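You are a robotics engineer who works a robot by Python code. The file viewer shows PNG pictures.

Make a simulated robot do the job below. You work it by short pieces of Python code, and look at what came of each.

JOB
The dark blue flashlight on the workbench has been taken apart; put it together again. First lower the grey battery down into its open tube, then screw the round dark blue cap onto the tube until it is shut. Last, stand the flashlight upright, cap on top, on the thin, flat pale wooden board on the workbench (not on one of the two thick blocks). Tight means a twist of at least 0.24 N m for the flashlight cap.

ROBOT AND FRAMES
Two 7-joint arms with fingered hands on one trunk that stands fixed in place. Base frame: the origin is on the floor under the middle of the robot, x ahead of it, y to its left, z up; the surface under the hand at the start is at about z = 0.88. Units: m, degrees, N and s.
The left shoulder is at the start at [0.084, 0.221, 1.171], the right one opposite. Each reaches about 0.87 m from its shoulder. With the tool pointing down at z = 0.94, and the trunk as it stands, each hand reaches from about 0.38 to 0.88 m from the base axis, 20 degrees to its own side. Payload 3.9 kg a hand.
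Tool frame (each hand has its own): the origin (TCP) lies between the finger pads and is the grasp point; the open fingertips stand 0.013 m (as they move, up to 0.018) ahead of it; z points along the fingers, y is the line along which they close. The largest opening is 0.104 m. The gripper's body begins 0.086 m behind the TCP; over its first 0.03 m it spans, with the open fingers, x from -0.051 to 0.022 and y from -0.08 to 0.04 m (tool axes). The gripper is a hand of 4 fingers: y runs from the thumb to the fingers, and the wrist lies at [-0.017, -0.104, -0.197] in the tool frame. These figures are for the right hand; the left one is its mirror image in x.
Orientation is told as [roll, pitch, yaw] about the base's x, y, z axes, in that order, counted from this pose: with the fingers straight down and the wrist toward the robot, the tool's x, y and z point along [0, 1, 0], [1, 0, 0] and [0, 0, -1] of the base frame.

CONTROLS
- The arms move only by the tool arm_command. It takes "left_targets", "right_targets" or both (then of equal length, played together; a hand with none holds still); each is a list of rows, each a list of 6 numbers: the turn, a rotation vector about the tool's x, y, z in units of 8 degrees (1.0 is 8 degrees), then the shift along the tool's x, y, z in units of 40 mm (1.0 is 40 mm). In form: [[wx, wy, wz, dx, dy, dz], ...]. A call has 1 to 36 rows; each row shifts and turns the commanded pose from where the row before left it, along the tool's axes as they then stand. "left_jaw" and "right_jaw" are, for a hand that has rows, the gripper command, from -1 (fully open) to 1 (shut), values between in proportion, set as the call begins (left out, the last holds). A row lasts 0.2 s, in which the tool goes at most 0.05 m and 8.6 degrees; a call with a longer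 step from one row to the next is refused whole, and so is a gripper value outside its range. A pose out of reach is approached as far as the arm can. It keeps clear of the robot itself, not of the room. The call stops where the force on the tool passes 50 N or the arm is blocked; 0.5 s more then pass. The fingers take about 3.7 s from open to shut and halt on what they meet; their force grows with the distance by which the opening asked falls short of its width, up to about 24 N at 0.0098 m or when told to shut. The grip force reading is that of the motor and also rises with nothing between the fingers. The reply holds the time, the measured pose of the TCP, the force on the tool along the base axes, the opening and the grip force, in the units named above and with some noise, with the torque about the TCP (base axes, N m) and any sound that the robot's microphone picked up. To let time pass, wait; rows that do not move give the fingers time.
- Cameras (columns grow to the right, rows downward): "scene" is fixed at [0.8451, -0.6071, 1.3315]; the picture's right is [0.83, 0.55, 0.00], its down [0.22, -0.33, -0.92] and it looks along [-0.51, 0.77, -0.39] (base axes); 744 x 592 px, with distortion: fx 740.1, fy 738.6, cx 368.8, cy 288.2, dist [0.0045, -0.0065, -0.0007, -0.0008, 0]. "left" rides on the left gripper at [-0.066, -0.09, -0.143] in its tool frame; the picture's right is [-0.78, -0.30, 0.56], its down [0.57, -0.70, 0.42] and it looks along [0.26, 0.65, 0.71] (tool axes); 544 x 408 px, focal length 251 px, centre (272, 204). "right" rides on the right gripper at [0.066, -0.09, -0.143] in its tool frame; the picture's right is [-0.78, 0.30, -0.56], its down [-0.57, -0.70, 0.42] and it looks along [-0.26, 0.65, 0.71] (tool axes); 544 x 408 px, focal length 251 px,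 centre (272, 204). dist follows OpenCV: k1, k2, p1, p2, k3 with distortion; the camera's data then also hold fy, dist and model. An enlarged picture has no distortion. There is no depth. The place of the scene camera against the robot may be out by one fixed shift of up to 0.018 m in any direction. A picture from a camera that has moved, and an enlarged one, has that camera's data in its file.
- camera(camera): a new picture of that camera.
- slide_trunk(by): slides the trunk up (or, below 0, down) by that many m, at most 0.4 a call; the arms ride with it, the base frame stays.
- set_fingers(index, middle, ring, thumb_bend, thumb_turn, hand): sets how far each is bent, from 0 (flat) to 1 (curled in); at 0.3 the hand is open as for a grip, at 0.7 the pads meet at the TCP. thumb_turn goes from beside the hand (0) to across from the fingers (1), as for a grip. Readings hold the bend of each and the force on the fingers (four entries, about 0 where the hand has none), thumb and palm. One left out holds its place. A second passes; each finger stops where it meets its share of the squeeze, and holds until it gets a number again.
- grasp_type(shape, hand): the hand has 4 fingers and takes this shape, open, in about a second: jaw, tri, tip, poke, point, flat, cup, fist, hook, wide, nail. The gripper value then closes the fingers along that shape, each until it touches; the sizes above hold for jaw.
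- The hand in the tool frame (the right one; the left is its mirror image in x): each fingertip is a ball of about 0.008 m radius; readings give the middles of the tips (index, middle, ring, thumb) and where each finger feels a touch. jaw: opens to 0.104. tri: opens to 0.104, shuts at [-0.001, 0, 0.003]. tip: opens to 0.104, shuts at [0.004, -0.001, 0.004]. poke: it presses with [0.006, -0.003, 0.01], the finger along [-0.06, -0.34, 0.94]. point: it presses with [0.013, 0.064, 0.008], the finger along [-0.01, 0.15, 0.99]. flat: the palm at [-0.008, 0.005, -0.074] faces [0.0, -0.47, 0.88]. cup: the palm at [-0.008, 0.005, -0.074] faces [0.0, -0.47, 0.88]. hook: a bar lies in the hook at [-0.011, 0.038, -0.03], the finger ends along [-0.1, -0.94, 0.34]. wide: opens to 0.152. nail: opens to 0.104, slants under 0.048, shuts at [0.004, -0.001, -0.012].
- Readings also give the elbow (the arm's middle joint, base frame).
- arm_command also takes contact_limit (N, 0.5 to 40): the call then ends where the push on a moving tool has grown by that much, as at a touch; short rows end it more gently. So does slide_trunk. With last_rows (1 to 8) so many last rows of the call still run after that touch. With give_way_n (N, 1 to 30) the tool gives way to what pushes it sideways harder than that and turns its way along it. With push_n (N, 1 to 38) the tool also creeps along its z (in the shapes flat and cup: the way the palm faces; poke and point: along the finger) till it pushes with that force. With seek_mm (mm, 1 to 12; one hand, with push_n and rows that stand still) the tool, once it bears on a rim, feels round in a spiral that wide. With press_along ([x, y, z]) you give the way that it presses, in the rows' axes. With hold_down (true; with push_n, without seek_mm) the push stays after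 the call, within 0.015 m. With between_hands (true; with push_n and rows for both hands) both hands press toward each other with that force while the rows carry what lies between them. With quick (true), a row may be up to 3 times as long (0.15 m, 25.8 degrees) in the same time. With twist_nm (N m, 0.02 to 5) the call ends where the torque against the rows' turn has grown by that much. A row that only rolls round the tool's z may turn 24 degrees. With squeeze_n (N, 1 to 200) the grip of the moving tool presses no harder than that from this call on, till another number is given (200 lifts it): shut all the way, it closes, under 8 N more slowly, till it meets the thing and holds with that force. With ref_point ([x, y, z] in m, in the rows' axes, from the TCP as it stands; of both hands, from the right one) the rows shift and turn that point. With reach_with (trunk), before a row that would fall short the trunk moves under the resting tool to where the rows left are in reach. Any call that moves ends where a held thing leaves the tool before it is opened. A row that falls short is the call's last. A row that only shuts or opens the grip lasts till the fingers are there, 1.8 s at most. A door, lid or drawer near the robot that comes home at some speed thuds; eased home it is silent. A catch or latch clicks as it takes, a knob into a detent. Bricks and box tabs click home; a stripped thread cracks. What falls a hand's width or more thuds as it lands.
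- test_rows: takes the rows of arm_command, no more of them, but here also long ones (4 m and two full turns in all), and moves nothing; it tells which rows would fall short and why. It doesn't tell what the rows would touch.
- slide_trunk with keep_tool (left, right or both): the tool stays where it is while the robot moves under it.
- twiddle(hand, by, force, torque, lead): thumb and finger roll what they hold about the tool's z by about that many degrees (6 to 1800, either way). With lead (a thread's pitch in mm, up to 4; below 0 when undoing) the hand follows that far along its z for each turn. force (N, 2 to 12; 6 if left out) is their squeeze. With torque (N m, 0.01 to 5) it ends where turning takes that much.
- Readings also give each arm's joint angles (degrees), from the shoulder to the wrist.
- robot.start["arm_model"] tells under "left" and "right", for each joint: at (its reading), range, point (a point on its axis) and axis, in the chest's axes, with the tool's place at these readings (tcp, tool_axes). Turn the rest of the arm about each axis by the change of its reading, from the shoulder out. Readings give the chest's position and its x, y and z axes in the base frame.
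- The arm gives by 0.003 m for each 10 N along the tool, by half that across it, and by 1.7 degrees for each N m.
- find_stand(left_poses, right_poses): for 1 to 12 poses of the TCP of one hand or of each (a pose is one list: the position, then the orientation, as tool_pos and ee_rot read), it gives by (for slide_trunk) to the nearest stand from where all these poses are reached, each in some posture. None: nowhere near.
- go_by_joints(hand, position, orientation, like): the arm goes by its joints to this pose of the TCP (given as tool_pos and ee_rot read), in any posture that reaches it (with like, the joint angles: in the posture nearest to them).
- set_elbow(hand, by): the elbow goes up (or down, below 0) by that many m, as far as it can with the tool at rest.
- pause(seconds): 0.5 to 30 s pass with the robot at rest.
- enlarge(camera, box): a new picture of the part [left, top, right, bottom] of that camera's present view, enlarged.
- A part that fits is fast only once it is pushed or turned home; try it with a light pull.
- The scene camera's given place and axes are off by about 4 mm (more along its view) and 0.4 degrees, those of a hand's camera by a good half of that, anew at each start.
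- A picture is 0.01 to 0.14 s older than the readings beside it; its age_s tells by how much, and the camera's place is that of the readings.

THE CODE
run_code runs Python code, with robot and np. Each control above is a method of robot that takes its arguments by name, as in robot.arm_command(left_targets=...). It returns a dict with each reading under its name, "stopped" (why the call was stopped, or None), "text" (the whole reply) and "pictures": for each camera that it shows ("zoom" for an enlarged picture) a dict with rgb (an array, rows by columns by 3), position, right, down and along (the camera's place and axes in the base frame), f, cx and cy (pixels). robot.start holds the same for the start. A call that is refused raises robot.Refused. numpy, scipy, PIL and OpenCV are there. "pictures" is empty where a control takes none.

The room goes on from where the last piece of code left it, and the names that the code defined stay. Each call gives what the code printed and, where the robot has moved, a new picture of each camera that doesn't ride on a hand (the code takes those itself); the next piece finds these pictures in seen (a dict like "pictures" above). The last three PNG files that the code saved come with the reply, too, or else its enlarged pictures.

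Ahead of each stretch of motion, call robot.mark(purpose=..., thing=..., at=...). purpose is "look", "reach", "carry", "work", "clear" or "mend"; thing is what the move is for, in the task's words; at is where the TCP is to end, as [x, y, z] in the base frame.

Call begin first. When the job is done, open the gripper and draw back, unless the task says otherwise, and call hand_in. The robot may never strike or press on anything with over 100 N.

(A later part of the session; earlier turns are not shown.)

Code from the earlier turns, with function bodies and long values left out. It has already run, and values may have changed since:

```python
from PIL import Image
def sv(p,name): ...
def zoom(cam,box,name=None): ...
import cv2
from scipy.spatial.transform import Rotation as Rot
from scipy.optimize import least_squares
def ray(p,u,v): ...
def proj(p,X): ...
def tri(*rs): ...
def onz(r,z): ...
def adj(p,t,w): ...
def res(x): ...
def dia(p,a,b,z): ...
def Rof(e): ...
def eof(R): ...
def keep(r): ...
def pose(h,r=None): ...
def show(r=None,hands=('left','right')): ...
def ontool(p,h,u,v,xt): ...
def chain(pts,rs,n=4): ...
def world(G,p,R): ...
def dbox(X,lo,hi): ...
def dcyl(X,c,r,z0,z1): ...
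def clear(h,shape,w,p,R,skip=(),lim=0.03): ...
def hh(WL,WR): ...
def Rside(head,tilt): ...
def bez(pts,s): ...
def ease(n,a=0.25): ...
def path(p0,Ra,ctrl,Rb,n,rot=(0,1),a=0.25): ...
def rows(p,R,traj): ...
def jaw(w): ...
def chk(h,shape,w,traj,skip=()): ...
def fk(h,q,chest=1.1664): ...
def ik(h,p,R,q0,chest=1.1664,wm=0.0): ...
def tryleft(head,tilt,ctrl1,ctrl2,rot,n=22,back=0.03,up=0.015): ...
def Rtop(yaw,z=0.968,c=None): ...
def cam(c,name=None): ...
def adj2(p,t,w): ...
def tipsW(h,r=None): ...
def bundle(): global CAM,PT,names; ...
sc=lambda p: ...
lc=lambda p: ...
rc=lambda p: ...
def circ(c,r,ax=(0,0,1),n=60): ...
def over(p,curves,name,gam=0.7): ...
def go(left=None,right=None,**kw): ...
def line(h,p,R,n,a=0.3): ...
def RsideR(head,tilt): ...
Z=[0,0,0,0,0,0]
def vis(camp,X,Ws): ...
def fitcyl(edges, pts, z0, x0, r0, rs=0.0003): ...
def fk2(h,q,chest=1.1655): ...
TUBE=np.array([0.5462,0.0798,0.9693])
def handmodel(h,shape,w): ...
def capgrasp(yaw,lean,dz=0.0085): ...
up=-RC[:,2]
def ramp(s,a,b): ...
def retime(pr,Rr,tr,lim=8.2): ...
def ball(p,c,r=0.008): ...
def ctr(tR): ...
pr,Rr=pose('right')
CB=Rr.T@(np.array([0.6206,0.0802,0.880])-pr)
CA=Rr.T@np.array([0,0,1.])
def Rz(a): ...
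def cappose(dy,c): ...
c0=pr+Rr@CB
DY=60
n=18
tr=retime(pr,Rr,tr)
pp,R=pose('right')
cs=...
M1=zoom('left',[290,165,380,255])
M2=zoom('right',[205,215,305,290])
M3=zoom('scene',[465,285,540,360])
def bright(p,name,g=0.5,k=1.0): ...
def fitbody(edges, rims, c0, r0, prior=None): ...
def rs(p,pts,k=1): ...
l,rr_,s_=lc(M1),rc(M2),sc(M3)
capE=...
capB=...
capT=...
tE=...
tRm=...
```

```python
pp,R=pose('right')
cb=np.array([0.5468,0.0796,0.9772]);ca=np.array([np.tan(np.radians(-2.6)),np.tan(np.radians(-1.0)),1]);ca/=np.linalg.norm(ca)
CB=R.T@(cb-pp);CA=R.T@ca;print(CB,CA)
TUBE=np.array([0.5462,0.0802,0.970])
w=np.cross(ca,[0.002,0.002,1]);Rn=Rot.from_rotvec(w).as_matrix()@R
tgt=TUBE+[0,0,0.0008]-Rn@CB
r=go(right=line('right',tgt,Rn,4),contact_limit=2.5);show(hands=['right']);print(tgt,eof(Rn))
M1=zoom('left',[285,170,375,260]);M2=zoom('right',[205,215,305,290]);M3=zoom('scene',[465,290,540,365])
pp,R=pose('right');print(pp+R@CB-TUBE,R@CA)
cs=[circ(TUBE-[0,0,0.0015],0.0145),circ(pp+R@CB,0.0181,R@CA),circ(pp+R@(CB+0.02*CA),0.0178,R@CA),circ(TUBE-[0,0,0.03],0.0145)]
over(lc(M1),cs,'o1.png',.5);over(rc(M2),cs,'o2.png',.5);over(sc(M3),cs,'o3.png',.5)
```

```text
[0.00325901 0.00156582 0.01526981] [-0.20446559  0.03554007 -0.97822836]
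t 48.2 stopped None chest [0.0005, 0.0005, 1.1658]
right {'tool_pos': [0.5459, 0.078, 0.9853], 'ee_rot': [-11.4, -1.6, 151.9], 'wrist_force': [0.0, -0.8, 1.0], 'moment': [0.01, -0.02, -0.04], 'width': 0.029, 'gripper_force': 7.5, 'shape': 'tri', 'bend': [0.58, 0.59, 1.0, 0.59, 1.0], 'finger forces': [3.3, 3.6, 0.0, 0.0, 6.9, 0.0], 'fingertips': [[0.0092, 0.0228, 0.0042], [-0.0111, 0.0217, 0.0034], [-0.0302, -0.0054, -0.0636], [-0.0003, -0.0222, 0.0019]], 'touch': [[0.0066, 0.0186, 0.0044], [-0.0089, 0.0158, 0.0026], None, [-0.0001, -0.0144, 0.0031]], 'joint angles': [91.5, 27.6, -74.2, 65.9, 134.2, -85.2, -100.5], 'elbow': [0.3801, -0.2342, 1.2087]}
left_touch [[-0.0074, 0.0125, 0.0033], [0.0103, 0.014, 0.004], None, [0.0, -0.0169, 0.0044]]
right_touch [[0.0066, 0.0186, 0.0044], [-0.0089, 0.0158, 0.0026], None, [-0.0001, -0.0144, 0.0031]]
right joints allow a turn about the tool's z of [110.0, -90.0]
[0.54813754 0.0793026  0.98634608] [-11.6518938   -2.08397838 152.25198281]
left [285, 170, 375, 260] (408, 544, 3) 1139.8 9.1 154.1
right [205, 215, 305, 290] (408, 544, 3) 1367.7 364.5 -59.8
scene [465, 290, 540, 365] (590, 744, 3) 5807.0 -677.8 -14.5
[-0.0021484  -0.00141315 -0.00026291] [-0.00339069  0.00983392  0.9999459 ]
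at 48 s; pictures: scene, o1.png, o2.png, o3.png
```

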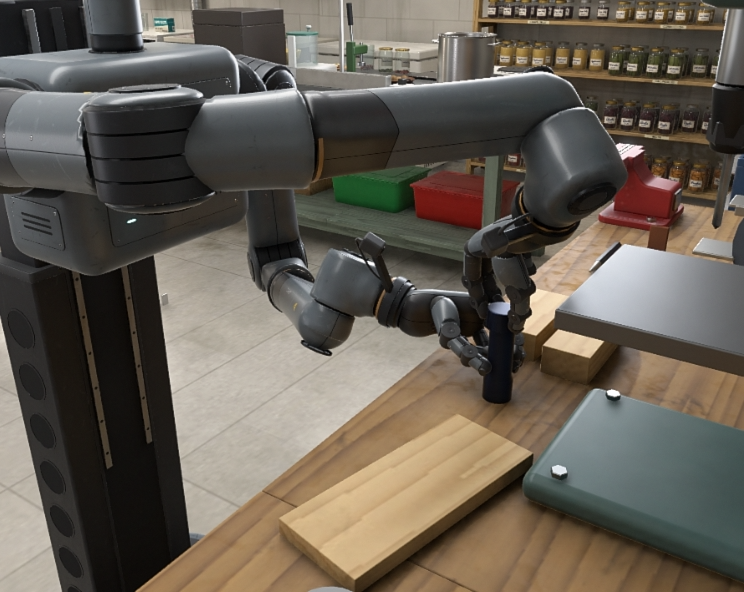

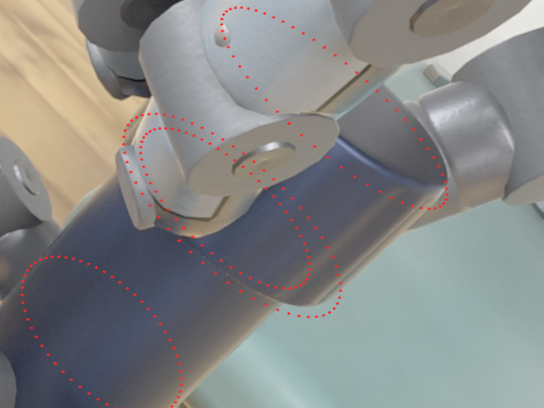

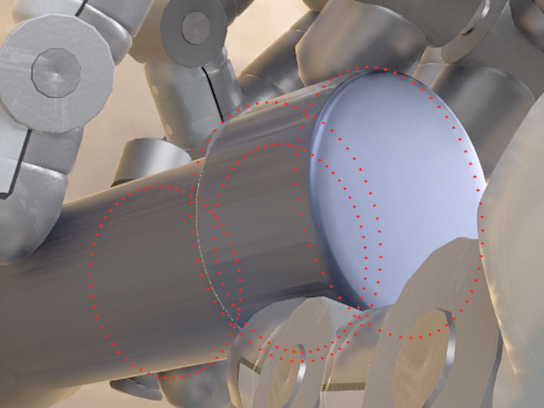

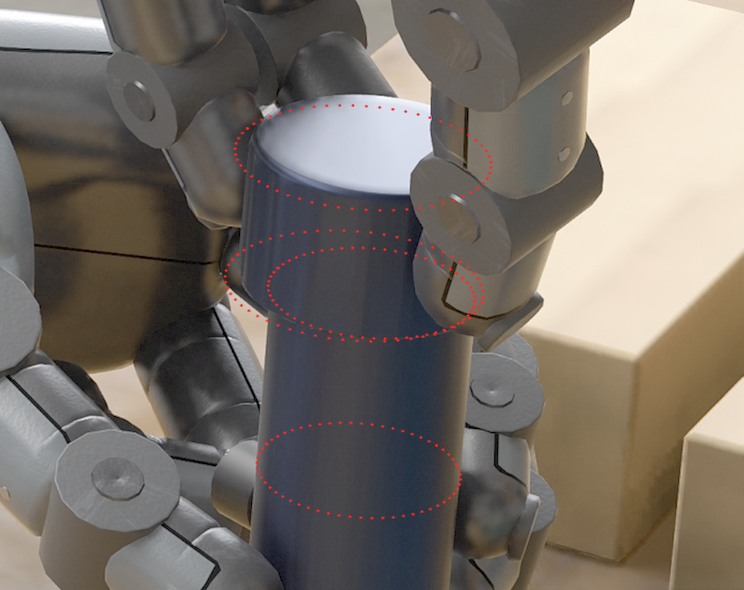

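```python
pp,R=pose('right')
a=pp+[0.0004,0.0004,0]
tr=[(a-[0,0,d],R) for d in [0.0005,0.0015]+list(np.arange(0.003,0.0181,0.0015))]
r=go(right=tr,contact_limit=3);show()
M1=zoom('left',[275,175,375,275]);M2=zoom('right',[205,215,305,290]);M3=zoom('scene',[455,290,555,410])
bright(M1,'o1.png');bright(M2,'o2.png');bright(M3,'o3.png')
```

```text
t 50.5 stopped stopped in row 9 (right hand): the force on the tool changed by as much as was asked; the commanded pose now lies on the row's line, as far along as the tool got chest [0.0003, 0.0005, 1.1657]
left {'tool_pos': [0.5429, 0.0823, 0.9248], 'ee_rot': [-71.0, -0.1, 59.9], 'wrist_force': [0.5, -0.2, 0.0], 'moment': [0.02, 0.0, -0.02], 'width': 0.0233, 'gripper_force': 8.9, 'shape': 'tri', 'bend': [0.62, 0.62, 1.0, 0.6, 1.0], 'finger forces': [3.2, 5.7, 0.1, 0.0, 8.3, 0.0], 'fingertips': [[-0.0082, 0.018, 0.0048], [0.0118, 0.0185, 0.0026], [0.03, -0.005, -0.0637], [0.0001, -0.0225, 0.0035]], 'touch': [[-0.0081, 0.0114, 0.0031], [0.0109, 0.0134, 0.005], None, [0.0002, -0.0164, 0.0041]], 'joint angles': [-8.2, 12.8, -38.7, 116.0, -56.3, -53.9, 141.2], 'elbow': [0.0489, 0.2716, 0.8791]}
right {'tool_pos': [0.5473, 0.079, 0.9774], 'ee_rot': [-11.4, -1.5, 151.9], 'wrist_force': [0.0, 0.0, 1.5], 'moment': [-0.02, -0.01, 0.01], 'width': 0.0271, 'gripper_force': 7.9, 'shape': 'tri', 'bend': [0.59, 0.6, 1.0, 0.6, 1.0], 'finger forces': [3.7, 3.6, 0.0, 0.0, 7.2, 0.0], 'fingertips': [[0.0093, 0.0219, 0.0038], [-0.0118, 0.0204, 0.0035], [-0.0302, -0.0054, -0.0636], [0.0012, -0.0217, 0.0037]], 'touch': [[0.0074, 0.0171, 0.0046], [-0.0075, 0.0157, 0.003], None, [0.0008, -0.0159, 0.0037]], 'joint angles': [90.8, 27.2, -74.1, 65.7, 133.4, -85.0, -100.9], 'elbow': [0.3791, -0.234, 1.2042]}
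left_touch [[-0.0081, 0.0114, 0.0031], [0.0109, 0.0134, 0.005], None, [0.0002, -0.0164, 0.0041]]
right_touch [[0.0074, 0.0171, 0.0046], [-0.0075, 0.0157, 0.003], None, [0.0008, -0.0159, 0.0037]]
right joints allow a turn about the tool's z of [110.0, -90.0]
stopped in row 9 (right hand) the force on the tool changed by as much as was asked; the commanded pose now lies on the row's line, as far along as the tool got
left [275, 175, 375, 275] (408, 544, 3) 1025.8 55.8 118.3
right [205, 215, 305, 290] (408, 544, 3) 1367.7 364.5 -59.8
scene [455, 290, 555, 410] (590, 744, 3) 3629.4 -296.4 -9.1
at 50 s; pictures: scene, o1.png, o2.png, o3.png
```

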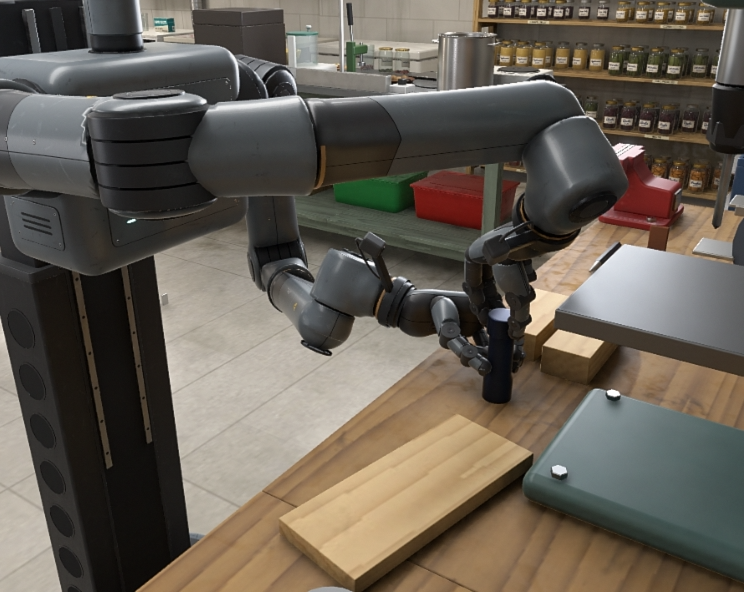

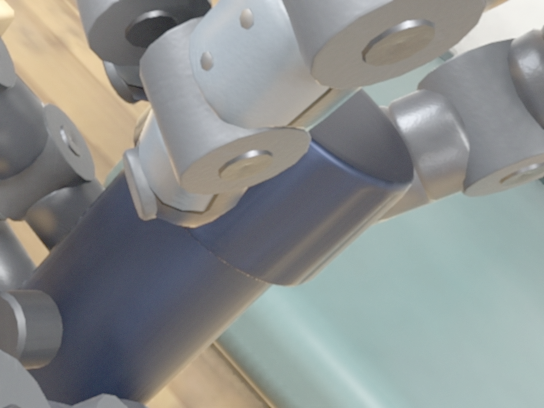

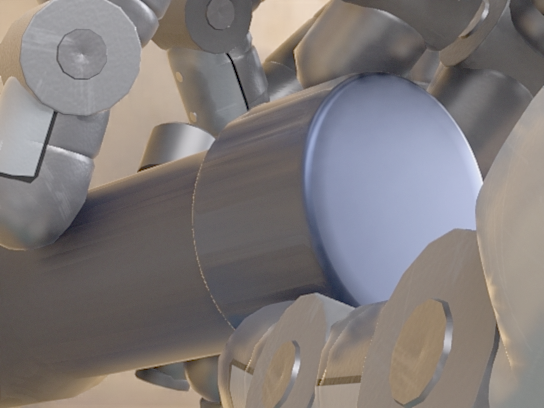

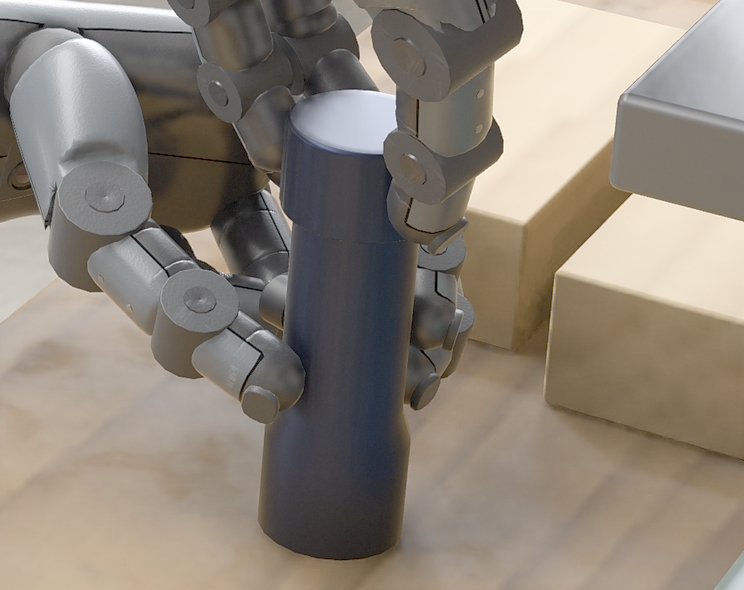

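```python
robot.mark(purpose='work',thing='flashlight cap',at=[float(v) for v in pose('right')[0]-[0,0,0.003]])
r=keep(robot.arm_command(left_targets=[Z]*2,right_targets=[Z]*2,left_jaw=1,right_jaw=1,squeeze_n=18));show()
N1=zoom('left',[275,175,375,275]);N2=zoom('right',[205,215,305,290]);N3=zoom('scene',[455,290,555,410])
bright(N1,'o1.png');bright(N2,'o2.png');bright(N3,'o3.png')
pp,R=pose('right');c=pp+R@CB
print(c,R@CA,ctr(tipsW('right')))
WL=world(handmodel('left','tri',0.023),*pose('left'))
st=[(c-Rz(-d)@R@CB,Rz(-d)@R) for d in np.arange(8,281,8)]
print(robot.test_rows(right_targets=rows(pp,R,st))['text'].split('\n')[0])
for i,x in enumerate(st):
    if i%2: W=world(handmodel('right','tri',0.028),*x);print(152-8*(i+1),hh(WL,W),hh({k:WL[k] for k in ['cam','wrist']},W))
```

```text
t 51.1 stopped None chest [0.0004, 0.0006, 1.1658]
left {'tool_pos': [0.5429, 0.0826, 0.9249], 'ee_rot': [-71.0, -0.1, 59.9], 'wrist_force': [0.3, 1.3, 0.2], 'mean force': [0.2, 0.46, -0.01], 'moment': [0.03, 0.0, -0.03], 'width': 0.0219, 'gripper_force': 18.2, 'shape': 'tri', 'bend': [0.63, 0.62, 1.0, 0.6, 1.0], 'finger forces': [7.4, 10.4, 0.0, 0.0, 16.7, 0.0], 'fingertips': [[-0.0077, 0.0167, 0.0036], [0.0103, 0.0176, 0.0032], [0.03, -0.005, -0.0637], [0.0, -0.0213, 0.0034]], 'touch': [[-0.0077, 0.0113, 0.0028], [0.0109, 0.0131, 0.0046], None, [0.0003, -0.0169, 0.0039]], 'joint angles': [-8.2, 12.9, -38.7, 116.0, -56.2, -53.9, 141.1], 'elbow': [0.0478, 0.2711, 0.8826]}
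right {'tool_pos': [0.5473, 0.079, 0.9772], 'ee_rot': [-11.4, -1.5, 152.0], 'wrist_force': [-0.6, -1.6, 1.7], 'mean force': [0.23, -0.66, 1.25], 'moment': [0.0, -0.01, 0.04], 'width': 0.026, 'gripper_force': 17.8, 'shape': 'tri', 'bend': [0.59, 0.6, 1.0, 0.6, 1.0], 'finger forces': [9.0, 8.7, 0.1, 0.0, 17.3, 0.0], 'fingertips': [[0.0093, 0.0219, 0.0038], [-0.0118, 0.0204, 0.0035], [-0.0302, -0.0054, -0.0636], [0.0005, -0.0214, 0.0034]], 'touch': [[0.0068, 0.0177, 0.0043], [-0.0091, 0.0153, 0.0029], None, [0.0, -0.0163, 0.0035]], 'joint angles': [90.8, 27.1, -74.1, 65.6, 133.4, -85.0, -100.9], 'elbow': [0.3791, -0.234, 1.2042]}
left_mean force [0.2, 0.46, -0.01]
left_touch [[-0.0077, 0.0113, 0.0028], [0.0109, 0.0131, 0.0046], None, [0.0003, -0.0169, 0.0039]]
right_mean force [0.23, -0.66, 1.25]
right_touch [[0.0068, 0.0177, 0.0043], [-0.0091, 0.0153, 0.0029], None, [0.0, -0.0163, 0.0035]]
left joints allow a turn about the tool's z of [290.0, -40.0]
right joints allow a turn about the tool's z of [110.0, -90.0]
left [275, 175, 375, 275] (408, 544, 3) 1025.8 55.8 118.3
right [205, 215, 305, 290] (408, 544, 3) 1367.7 364.5 -59.8
scene [455, 290, 555, 410] (590, 744, 3) 3629.4 -296.4 -9.1
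[0.54547421 0.07977086 0.96163362] [-0.00494879  0.01064732  0.99993107] [0.5463754  0.07992303 0.02255342]
right hand would fall short: row 31, 32, 33, 34, 35 (row 31: the arm would meet the robot's body; short by 0.001 m and 4.0 degrees; no clear posture reaches the last pose from here; it does with the tool turned by [23.0, -18.0, -6.0] degrees about the base axes; with reach_with the robot looks for a place from which the rows are in reach)
136 (19, 'index', 'middle') (78, 'wrist', 'index')
120 (18, 'index', 'middle') (83, 'wrist', 'index')
104 (19, 'index', 'middle') (91, 'wrist', 'index')
88 (17, 'index', 'index') (71, 'cam', 'cam')
72 (16, 'index', 'index') (43, 'cam', 'cam')
56 (16, 'index', 'index') (26, 'cam', 'cam')
40 (17, 'index', 'index') (29, 'cam', 'cam')
24 (20, 'index', 'index') (50, 'cam', 'cam')
8 (22, 'thumb', 'thumb') (57, 'cam', 'wrist')
-8 (24, 'thumb', 'thumb') (65, 'cam', 'wrist')
-24 (28, 'index', 'index') (77, 'cam', 'wrist')
-40 (24, 'index', 'thumb') (86, 'wrist', 'thumb')
-56 (19, 'index', 'thumb') (94, 'wrist', 'thumb')
-72 (16, 'index', 'thumb') (95, 'cam', 'ring')
-88 (15, 'index', 'thumb') (90, 'cam', 'ring')
-104 (15, 'index', 'thumb') (84, 'cam', 'ring')
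-120 (17, 'index', 'thumb') (81, 'cam', 'ring')
at 51 s; pictures: scene, o1.png, o2.png, o3.png
```

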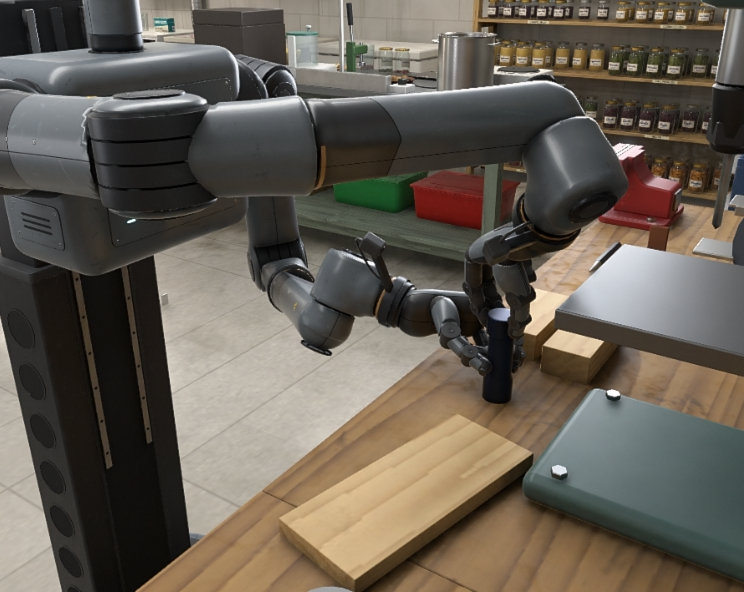

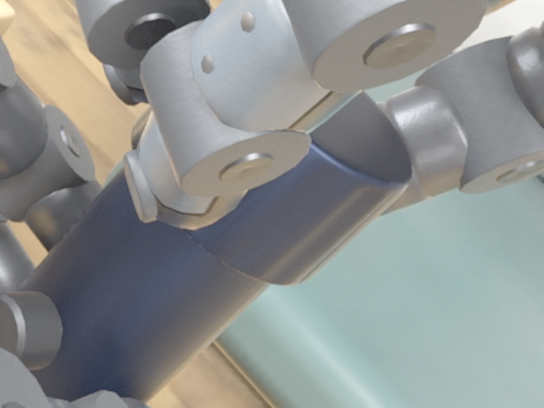

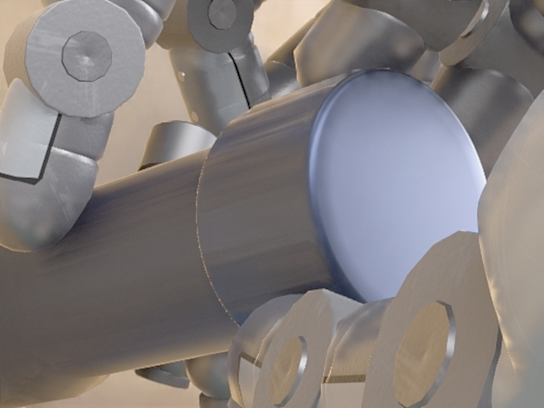

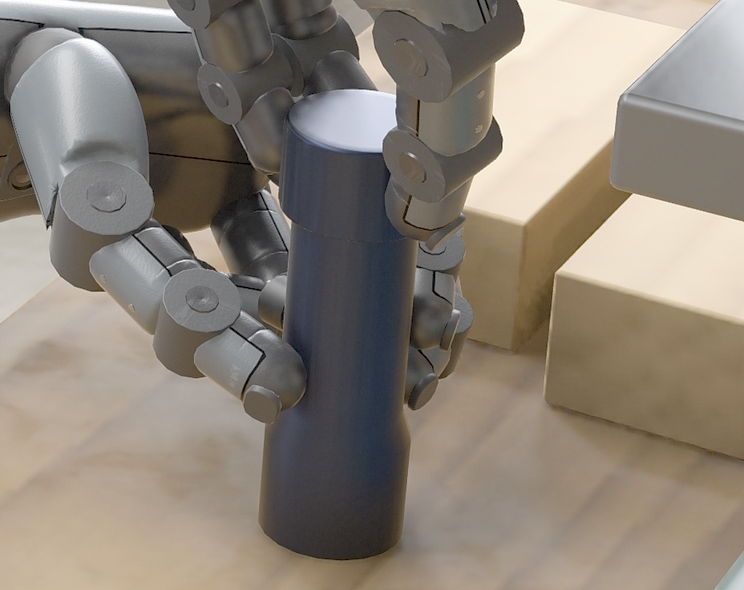

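```python
pp,R=pose('right')
ref=R.T@(np.array([0.5461,0.0799,0.9735])-pp);dn=R.T@np.array([0,0,-1.]);dn=(2*dn-CA)/3;dn/=np.linalg.norm(dn)
print(ref,dn)
def turn(steps,ref,dn,**kw):
    rws=[[float(v) for v in np.r_[dn*s/8,0,0,0]] for s in steps]
    return keep(robot.arm_command(right_targets=rws,ref_point=[float(v) for v in ref],press_along=[float(v) for v in dn],**kw))
r=turn([0,4]+[8]*11,ref,dn,push_n=3,twist_nm=0.25);show()
def look3():
    global N1,N2,N3
    N1=zoom('left',[255,165,385,295]);N2=zoom('right',[185,200,305,290]);N3=zoom('scene',[455,290,555,410])
    bright(N1,'o1.png');bright(N2,'o2.png');bright(N3,'o3.png')
look3()
```

```text
[0.00051203 0.0013847  0.00370951] [ 0.19988466 -0.02929844  0.9793813 ]
t 54.2 stopped None chest [0.0002, 0.0005, 1.1658]
left {'tool_pos': [0.5427, 0.0826, 0.925], 'ee_rot': [-71.0, -0.1, 59.8], 'wrist_force': [0.6, 1.8, 0.5], 'moment': [0.02, -0.03, -0.02], 'width': 0.0219, 'gripper_force': 18.1, 'shape': 'tri', 'bend': [0.62, 0.62, 1.0, 0.6, 1.0], 'finger forces': [7.8, 10.8, 0.1, 0.0, 16.7, 0.1], 'fingertips': [[-0.0077, 0.0167, 0.0036], [0.0108, 0.0192, 0.004], [0.03, -0.005, -0.0637], [0.0, -0.0213, 0.0034]], 'touch': [[-0.0078, 0.0118, 0.0031], [0.0112, 0.0144, 0.0057], None, [0.0003, -0.0168, 0.0038]], 'joint angles': [-8.2, 12.9, -38.7, 116.0, -56.2, -53.9, 141.1], 'elbow': [0.0478, 0.2711, 0.8826]}
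right {'tool_pos': [0.5446, 0.0801, 0.9773], 'ee_rot': [-11.1, -1.5, 60.1], 'wrist_force': [0.1, -1.8, 2.4], 'moment': [-0.09, 0.06, 0.02], 'width': 0.0252, 'gripper_force': 18.5, 'shape': 'tri', 'bend': [0.59, 0.61, 1.0, 0.6, 1.0], 'finger forces': [8.6, 8.6, 0.0, 0.1, 18.4, 0.1], 'fingertips': [[0.0093, 0.0219, 0.0038], [-0.0108, 0.0197, 0.004], [-0.0295, -0.0043, -0.0651], [0.001, -0.0217, 0.0026]], 'touch': [[0.0072, 0.0165, 0.0049], [-0.0085, 0.0157, 0.0026], None, [0.0004, -0.0162, 0.0035]], 'joint angles': [109.7, 46.8, -108.4, 114.9, 62.3, -31.2, 48.4], 'elbow': [0.3423, -0.3054, 1.3051]}
left_touch [[-0.0078, 0.0118, 0.0031], [0.0112, 0.0144, 0.0057], None, [0.0003, -0.0168, 0.0038]]
right_touch [[0.0072, 0.0165, 0.0049], [-0.0085, 0.0157, 0.0026], None, [0.0004, -0.0162, 0.0035]]
right joints allow a turn about the tool's z of [140.0, -10.0]
left [255, 165, 385, 295] (408, 544, 3) 789.1 121.4 122.4
right [185, 200, 305, 290] (408, 544, 3) 1139.8 394.4 18.1
scene [455, 290, 555, 410] (590, 744, 3) 3629.4 -296.4 -9.1
at 54 s; pictures: scene, o1.png, o2.png, o3.png
```

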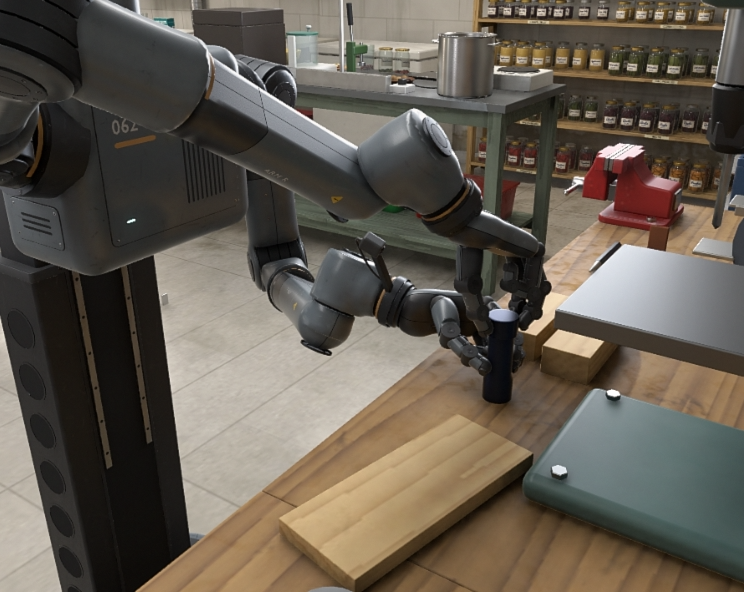

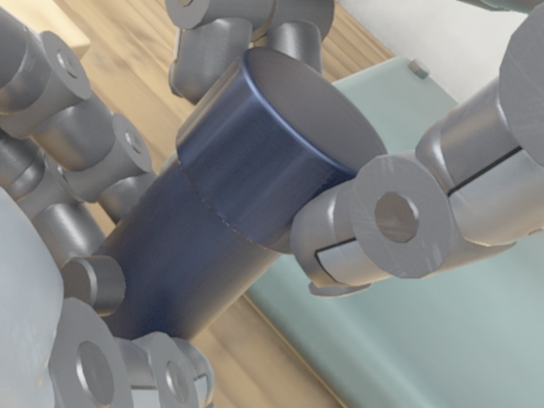

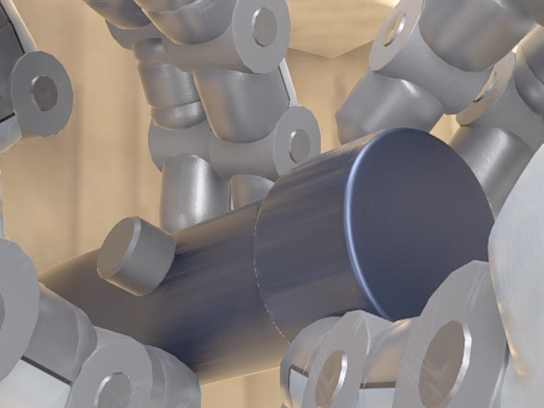

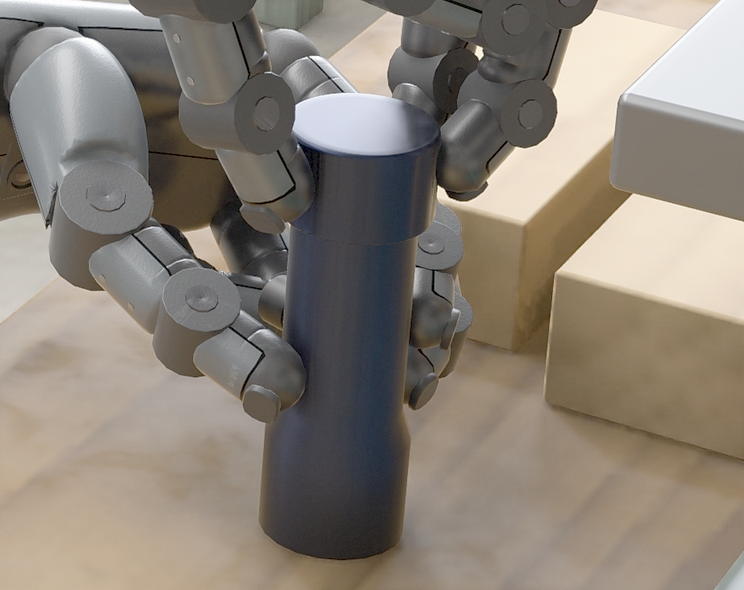

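```python
pp,R=pose('right');c=pp+R@ref
st=[(c-Rz(-d)@R@ref,Rz(-d)@R) for d in np.arange(8,137,8)]
t=robot.test_rows(right_targets=rows(pp,R,st))['text'].split('\n')[0];print(t,chk('right','tri',0.026,st))
if 'every' in t:
    r=turn([5]+[8]*13+[5],ref,dn,push_n=3,twist_nm=0.25);show();look3()
```

```text
every row is in reach {'tube': (-3, 'index', 12), 'button': (26, 'thumb', 9)}
t 57.7 stopped None chest [0.0003, 0.0006, 1.1658]
left {'tool_pos': [0.5429, 0.0826, 0.9249], 'ee_rot': [-71.0, -0.1, 59.8], 'wrist_force': [0.7, 1.5, -0.8], 'moment': [0.02, 0.0, -0.03], 'width': 0.0219, 'gripper_force': 18.2, 'shape': 'tri', 'bend': [0.62, 0.62, 1.0, 0.6, 1.0], 'finger forces': [8.0, 10.2, 0.0, 0.0, 16.5, 0.1], 'fingertips': [[-0.008, 0.0177, 0.0038], [0.0111, 0.0179, 0.0028], [0.03, -0.005, -0.0637], [-0.0008, -0.0226, 0.0032]], 'touch': [[-0.0079, 0.0128, 0.0027], [0.0115, 0.0139, 0.005], None, [-0.0008, -0.0169, 0.0035]], 'joint angles': [-8.2, 12.9, -38.7, 116.0, -56.2, -53.9, 141.1], 'elbow': [0.0478, 0.2711, 0.8826]}
right {'tool_pos': [0.5433, 0.0818, 0.976], 'ee_rot': [-11.4, -1.6, -54.3], 'wrist_force': [-0.7, -2.3, 2.0], 'moment': [-0.02, 0.01, 0.04], 'width': 0.0252, 'gripper_force': 18.2, 'shape': 'tri', 'bend': [0.59, 0.61, 1.0, 0.6, 1.0], 'finger forces': [9.4, 8.8, 0.0, 0.0, 16.6, 0.0], 'fingertips': [[0.0093, 0.0219, 0.0038], [-0.0108, 0.0197, 0.004], [-0.0295, -0.0043, -0.0651], [0.001, -0.0217, 0.0026]], 'touch': [[0.0068, 0.0168, 0.0036], [-0.008, 0.0156, 0.0027], None, [-0.0004, -0.0153, 0.0032]], 'joint angles': [106.1, 10.4, -93.7, 75.4, 89.7, -106.7, 132.0], 'elbow': [0.3641, -0.1324, 1.246]}
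left_touch [[-0.0079, 0.0128, 0.0027], [0.0115, 0.0139, 0.005], None, [-0.0008, -0.0169, 0.0035]]
right_touch [[0.0068, 0.0168, 0.0036], [-0.008, 0.0156, 0.0027], None, [-0.0004, -0.0153, 0.0032]]
right joints allow a turn about the tool's z of [20.0, -200.0]
left [255, 165, 385, 295] (408, 544, 3) 789.1 121.4 122.4
right [185, 200, 305, 290] (408, 544, 3) 1139.8 394.4 18.1
scene [455, 290, 555, 410] (590, 744, 3) 3629.4 -296.4 -9.1
at 58 s; pictures: scene, o1.png, o2.png, o3.png
```

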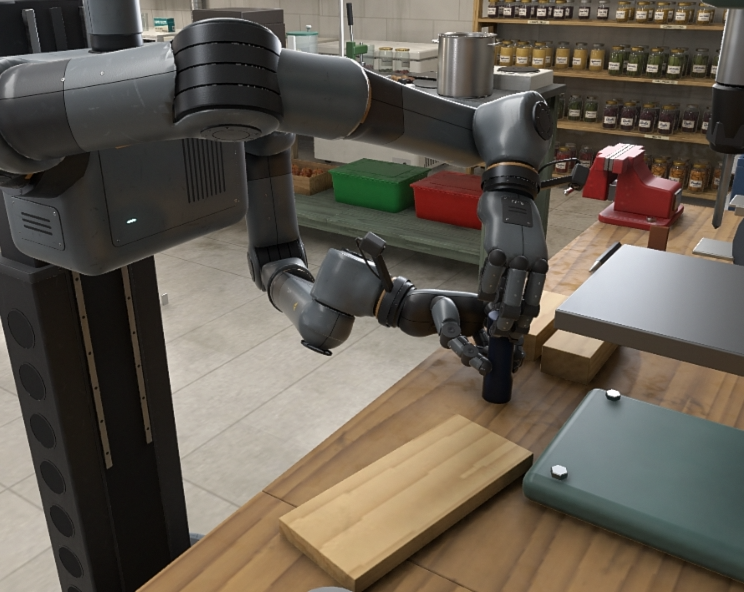

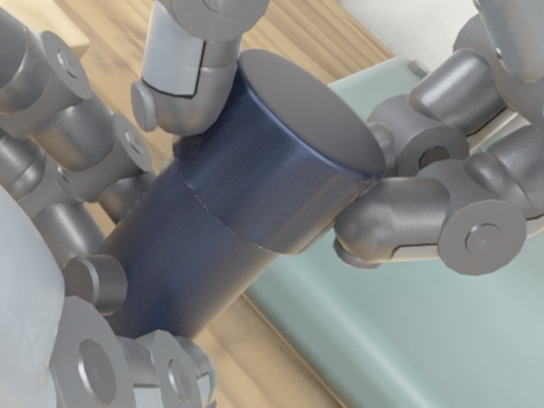

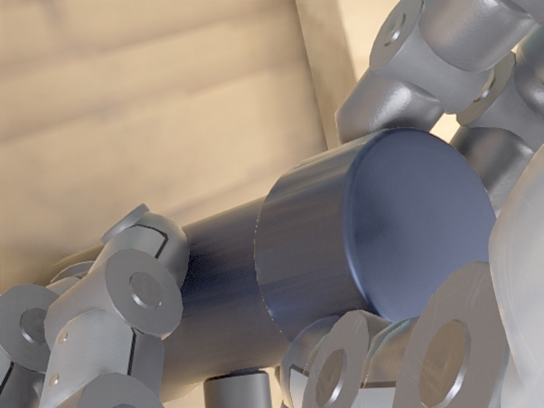

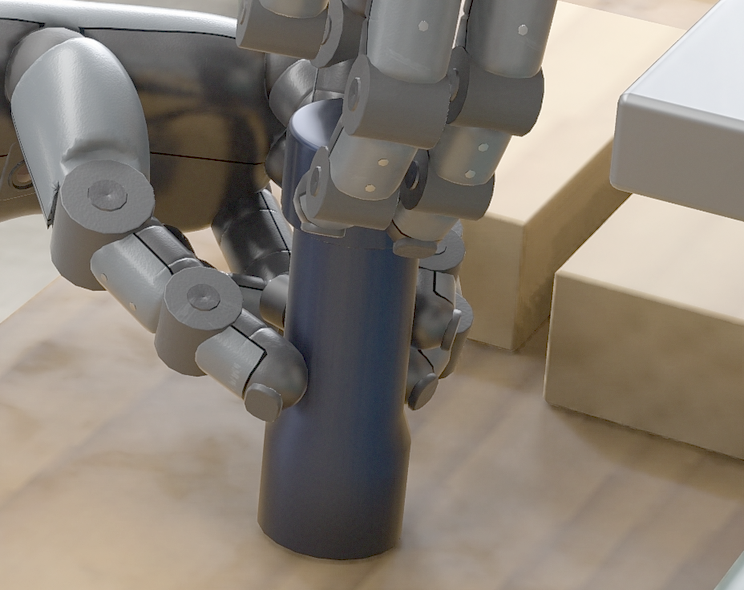

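```python
pp,R=pose('right')
cc=np.array([0.5460,0.0802,0.9722]);ref2=np.array([-0.0004,0.0008,0.0036])
def top(yaw,c=None):
    Rn=Rof([0,0,yaw]);return (cc if c is None else c)-Rn@ref2,Rn
p1,R1_=top(-40)
tr=path(pp,R,[p1],R1_,3,a=0.01)
ys=-40+np.cumsum([12,18,20,20,20,20,20,20,18,14,8])
rws=rows(pp,R,tr)+[[0,0,-float(d)/8,0,0,0] for d in np.diff(np.r_[-40,ys])]
full=tr+[(p1,Rof([0,0,y])) for y in ys]
rws+=rows(*full[-1],[top(ys[-1])]);full.append(top(ys[-1]))
t=robot.test_rows(right_targets=rws)['text'].split('\n')[0]
c=chk('right','tri',0.046,full);m=min(hh(WL,world(handmodel('right','tri',0.046),*x)) for x in full)
print(ys[-1],t,c,m)
if 'every' in t and m[0]>8 and min(v[0] for k,v in c.items() if k!='tube')>15:
    keep(robot.arm_command(right_targets=[Z],right_jaw=jaw(0.046)))
    r=keep(robot.arm_command(right_targets=rws));show();print(full[-1][0]);look3()
```

```text
150 every row is in reach {'tube': (6, 'thumb', 9), 'button': (27, 'thumb', 3), 'dtable': (23, 'wrist', 13), 'chuck': (27, 'wrist', 14)} (9, 'index', 'middle')
t 62.6 stopped None chest [0.0001, -0.0009, 1.1631]
left {'tool_pos': [0.543, 0.0822, 0.9249], 'ee_rot': [-71.1, -0.1, 60.0], 'wrist_force': [0.5, 0.2, 1.2], 'moment': [0.03, 0.04, -0.04], 'width': 0.0212, 'gripper_force': 18.0, 'shape': 'tri', 'bend': [0.63, 0.62, 1.0, 0.6, 1.0], 'finger forces': [7.1, 11.0, 0.0, 0.0, 17.6, 0.1], 'fingertips': [[-0.0086, 0.0167, 0.0034], [0.0111, 0.0179, 0.0028], [0.03, -0.005, -0.0637], [0.0001, -0.0231, 0.003]], 'touch': [[-0.0087, 0.0116, 0.0037], [0.0113, 0.0132, 0.0033], None, [-0.0005, -0.0168, 0.004]], 'joint angles': [-8.0, 12.7, -38.7, 116.4, -55.9, -54.3, 140.5], 'elbow': [0.0523, 0.2702, 0.8784]}
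right {'tool_pos': [0.5471, 0.0797, 0.9747], 'ee_rot': [0.1, -0.6, 150.3], 'wrist_force': [0.0, -0.1, 0.2], 'moment': [0.02, -0.02, -0.01], 'width': 0.0461, 'gripper_force': 0.0, 'shape': 'tri', 'bend': [0.52, 0.52, 0.95, 0.52, 1.0], 'finger forces': [0.0, 0.0, 0.0, 0.1, 0.1, 0.0], 'fingertips': [[0.0098, 0.0311, 0.0035], [-0.011, 0.031, 0.0033], [-0.0297, -0.0068, -0.0546], [0.0, -0.0315, 0.0034]], 'joint angles': [89.8, 16.8, -67.3, 52.9, 124.1, -97.8, -93.0], 'elbow': [0.378, -0.1853, 1.1851]}
left_touch [[-0.0087, 0.0116, 0.0037], [0.0113, 0.0132, 0.0033], None, [-0.0005, -0.0168, 0.004]]
right joints allow a turn about the tool's z of [260.0, -20.0]
[0.54649282 0.07945359 0.9758    ]
left [255, 165, 385, 295] (408, 544, 3) 789.1 121.4 122.4
right [185, 200, 305, 290] (408, 544, 3) 1139.8 394.4 18.1
scene [455, 290, 555, 410] (590, 744, 3) 3629.4 -296.4 -9.1
at 63 s; pictures: scene, o1.png, o2.png, o3.png
```

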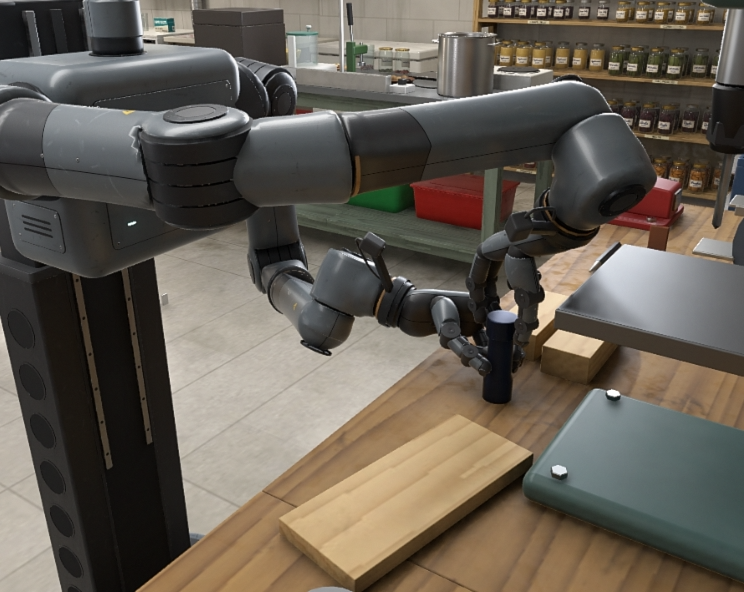

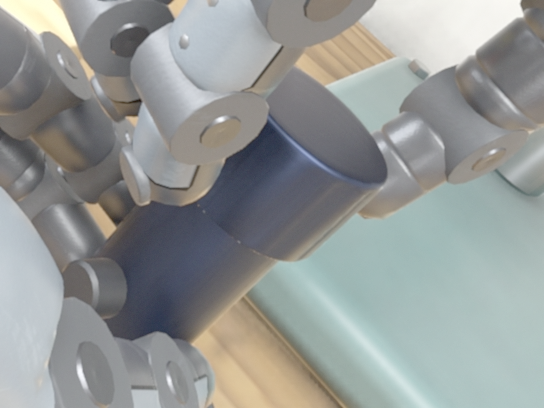

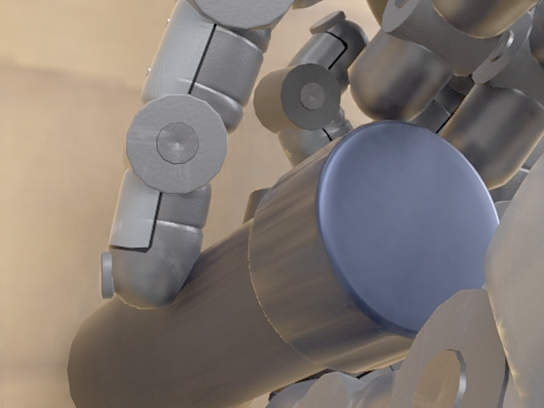

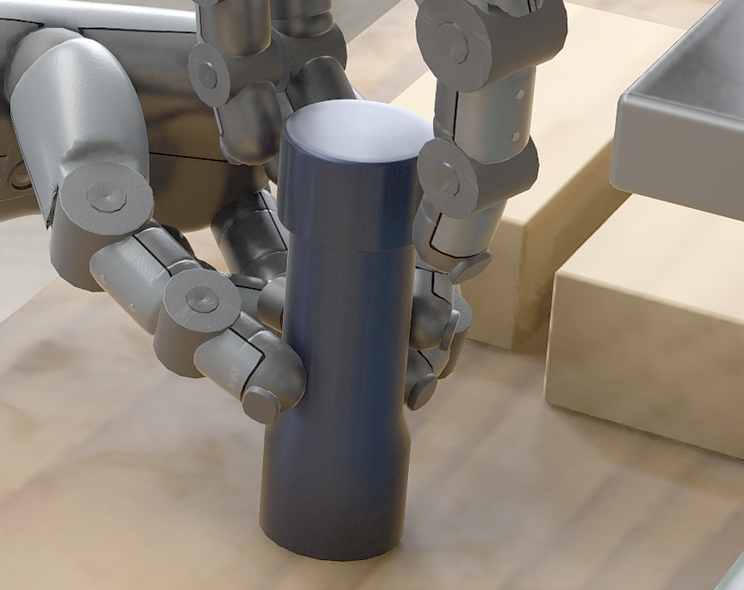

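```python
pp,R=pose('right')
print(onz(ray(rc(N2),412,229),0.9818),onz(ray(sc(N3),361,130),0.9818),pp+R@ref2)
r=keep(robot.arm_command(right_targets=[Z]*3,right_jaw=1,squeeze_n=20));show();look3()
print(ctr(tipsW('right')))
```

```text
[0.5463 0.0763 0.9818] [0.546  0.0798 0.9818] [0.54656745 0.08045702 0.97110788]
t 64.5 stopped None chest [0.0003, -0.0005, 1.1631]
left {'tool_pos': [0.5434, 0.0824, 0.9247], 'ee_rot': [-71.0, -0.1, 60.0], 'wrist_force': [0.8, 1.0, 1.1], 'mean force': [0.84, -0.15, 0.65], 'moment': [0.01, -0.02, -0.02], 'width': 0.0222, 'gripper_force': 18.2, 'shape': 'tri', 'bend': [0.63, 0.63, 1.0, 0.6, 1.0], 'finger forces': [8.2, 10.5, 0.0, 0.0, 17.8, 0.1], 'fingertips': [[-0.0086, 0.0167, 0.0034], [0.0111, 0.0179, 0.0028], [0.03, -0.005, -0.0637], [0.0001, -0.0231, 0.003]], 'touch': [[-0.0081, 0.0119, 0.003], [0.0112, 0.0126, 0.004], None, [-0.0007, -0.017, 0.004]], 'joint angles': [-8.0, 12.7, -38.7, 116.4, -55.8, -54.3, 140.5], 'elbow': [0.0503, 0.2693, 0.8763]}
right {'tool_pos': [0.5464, 0.0801, 0.9738], 'ee_rot': [0.2, -0.5, 150.2], 'wrist_force': [-1.4, 1.0, 0.8], 'mean force': [-0.51, 0.13, 0.1], 'moment': [0.01, 0.02, 0.0], 'width': 0.0276, 'gripper_force': 14.4, 'shape': 'tri', 'bend': [0.6, 0.61, 1.0, 0.59, 1.0], 'finger forces': [7.9, 5.9, 0.1, 0.1, 12.6, 0.0], 'fingertips': [[0.0091, 0.021, 0.0039], [-0.0108, 0.0205, 0.0031], [-0.03, -0.0061, -0.0618], [-0.0002, -0.0224, 0.0032]], 'touch': [[0.007, 0.017, 0.0042], [-0.0092, 0.0148, 0.0031], None, [-0.0001, -0.0169, 0.0034]], 'joint angles': [89.8, 16.7, -67.4, 53.0, 124.0, -97.7, -92.9], 'elbow': [0.378, -0.1853, 1.1851]}
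left_mean force [0.84, -0.15, 0.65]
left_touch [[-0.0081, 0.0119, 0.003], [0.0112, 0.0126, 0.004], None, [-0.0007, -0.017, 0.004]]
right_mean force [-0.51, 0.13, 0.1]
right_touch [[0.007, 0.017, 0.0042], [-0.0092, 0.0148, 0.0031], None, [-0.0001, -0.0169, 0.0034]]
right joints allow a turn about the tool's z of [260.0, -20.0]
left [255, 165, 385, 295] (408, 544, 3) 789.1 121.4 122.4
right [185, 200, 305, 290] (408, 544, 3) 1139.8 394.4 18.1
scene [455, 290, 555, 410] (590, 744, 3) 3629.4 -296.4 -9.1
[0.54624968 0.08055272 0.02272701]
at 65 s; pictures: scene, o1.png, o2.png, o3.png
```

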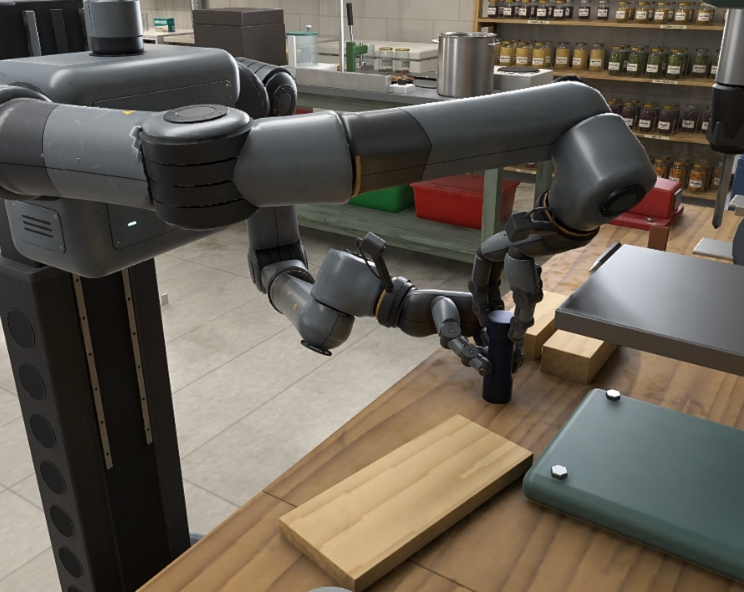

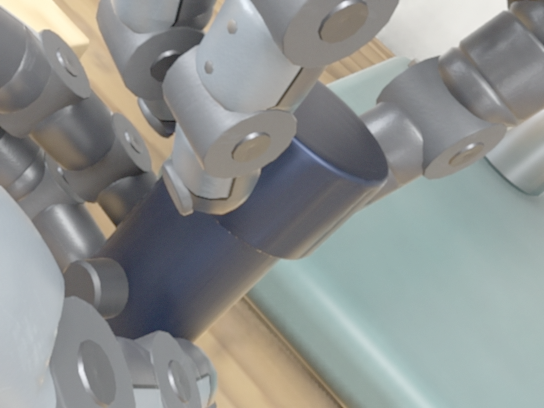

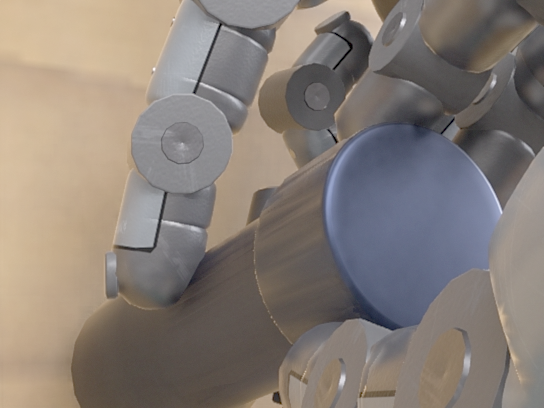

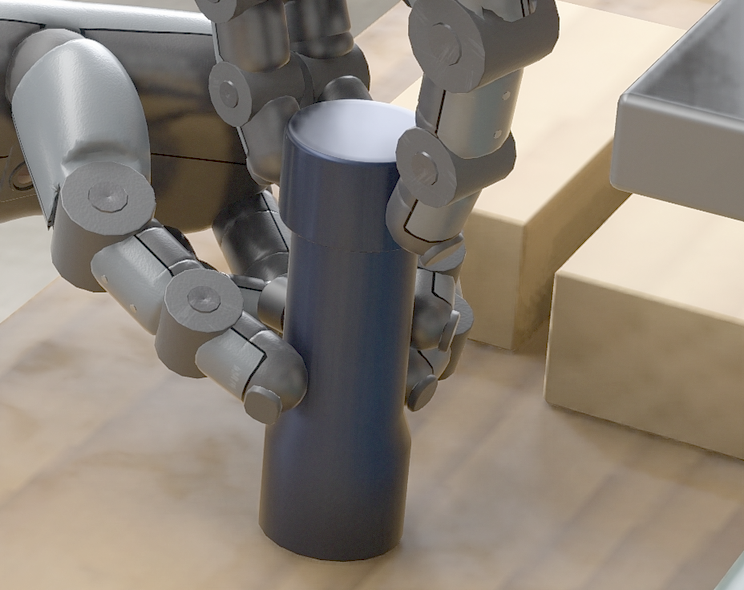

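```python
pp,R=pose('right')
ref=np.array([-0.0004,0.0006,0.0035]);dn=np.array([0,0,1.])
steps=[0,4]+[6]*32
t=robot.test_rows(right_targets=[[0,0,s/8,0,0,0] for s in steps])['text'].split('\n')[0];print(t)
if 'every' in t:
    r=turn(steps,ref,dn,push_n=3,twist_nm=0.15);show();look3()
```

```text
every row is in reach
t 67.4 stopped stopped in row 12 (right hand): the torque grew by the amount asked; the commanded pose is now the measured one chest [0.0003, -0.0005, 1.1631]
left {'tool_pos': [0.5438, 0.0815, 0.9245], 'ee_rot': [-71.0, 0.0, 59.2], 'wrist_force': [-0.6, -0.3, 0.5], 'moment': [0.04, 0.05, -0.18], 'width': 0.0221, 'gripper_force': 18.0, 'shape': 'tri', 'bend': [0.63, 0.62, 1.0, 0.6, 1.0], 'finger forces': [8.0, 10.3, 0.0, 0.0, 18.8, 0.1], 'fingertips': [[-0.008, 0.0179, 0.0042], [0.0113, 0.0174, 0.0038], [0.03, -0.005, -0.0637], [0.0008, -0.0218, 0.0034]], 'touch': [[-0.009, 0.0132, 0.0025], [0.0112, 0.0144, 0.0054], None, [-0.0002, -0.0171, 0.0042]], 'joint angles': [-8.1, 13.1, -38.7, 116.8, -55.2, -53.9, 140.1], 'elbow': [0.0514, 0.2718, 0.8777]}
right {'tool_pos': [0.5457, 0.0807, 0.9735], 'ee_rot': [0.3, 0.0, 95.3], 'wrist_force': [0.1, -1.0, 2.6], 'moment': [-0.05, 0.01, 0.18], 'width': 0.0242, 'gripper_force': 20.2, 'shape': 'tri', 'bend': [0.61, 0.62, 1.0, 0.6, 1.0], 'finger forces': [12.1, 8.0, 0.0, 0.1, 19.5, 0.0], 'fingertips': [[0.0094, 0.0201, 0.0037], [-0.0108, 0.0191, 0.0025], [-0.0304, -0.0035, -0.0651], [-0.001, -0.0229, 0.0034]], 'touch': [[0.0066, 0.016, 0.0042], [-0.0092, 0.0137, 0.0028], None, [-0.0008, -0.0171, 0.0027]], 'joint angles': [85.3, 40.9, -73.3, 92.7, 111.8, -56.6, -32.5], 'elbow': [0.3629, -0.3067, 1.194]}
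left_touch [[-0.009, 0.0132, 0.0025], [0.0112, 0.0144, 0.0054], None, [-0.0002, -0.0171, 0.0042]]
right_touch [[0.0066, 0.016, 0.0042], [-0.0092, 0.0137, 0.0028], None, [-0.0008, -0.0171, 0.0027]]
right joints allow a turn about the tool's z of [200.0, -80.0]
stopped in row 12 (right hand) the torque grew by the amount asked; the commanded pose is now the measured one
left [255, 165, 385, 295] (408, 544, 3) 789.1 121.4 122.4
right [185, 200, 305, 290] (408, 544, 3) 1139.8 394.4 18.1
scene [455, 290, 555, 410] (590, 744, 3) 3629.4 -296.4 -9.1
at 67 s; pictures: scene, o1.png, o2.png, o3.png
```

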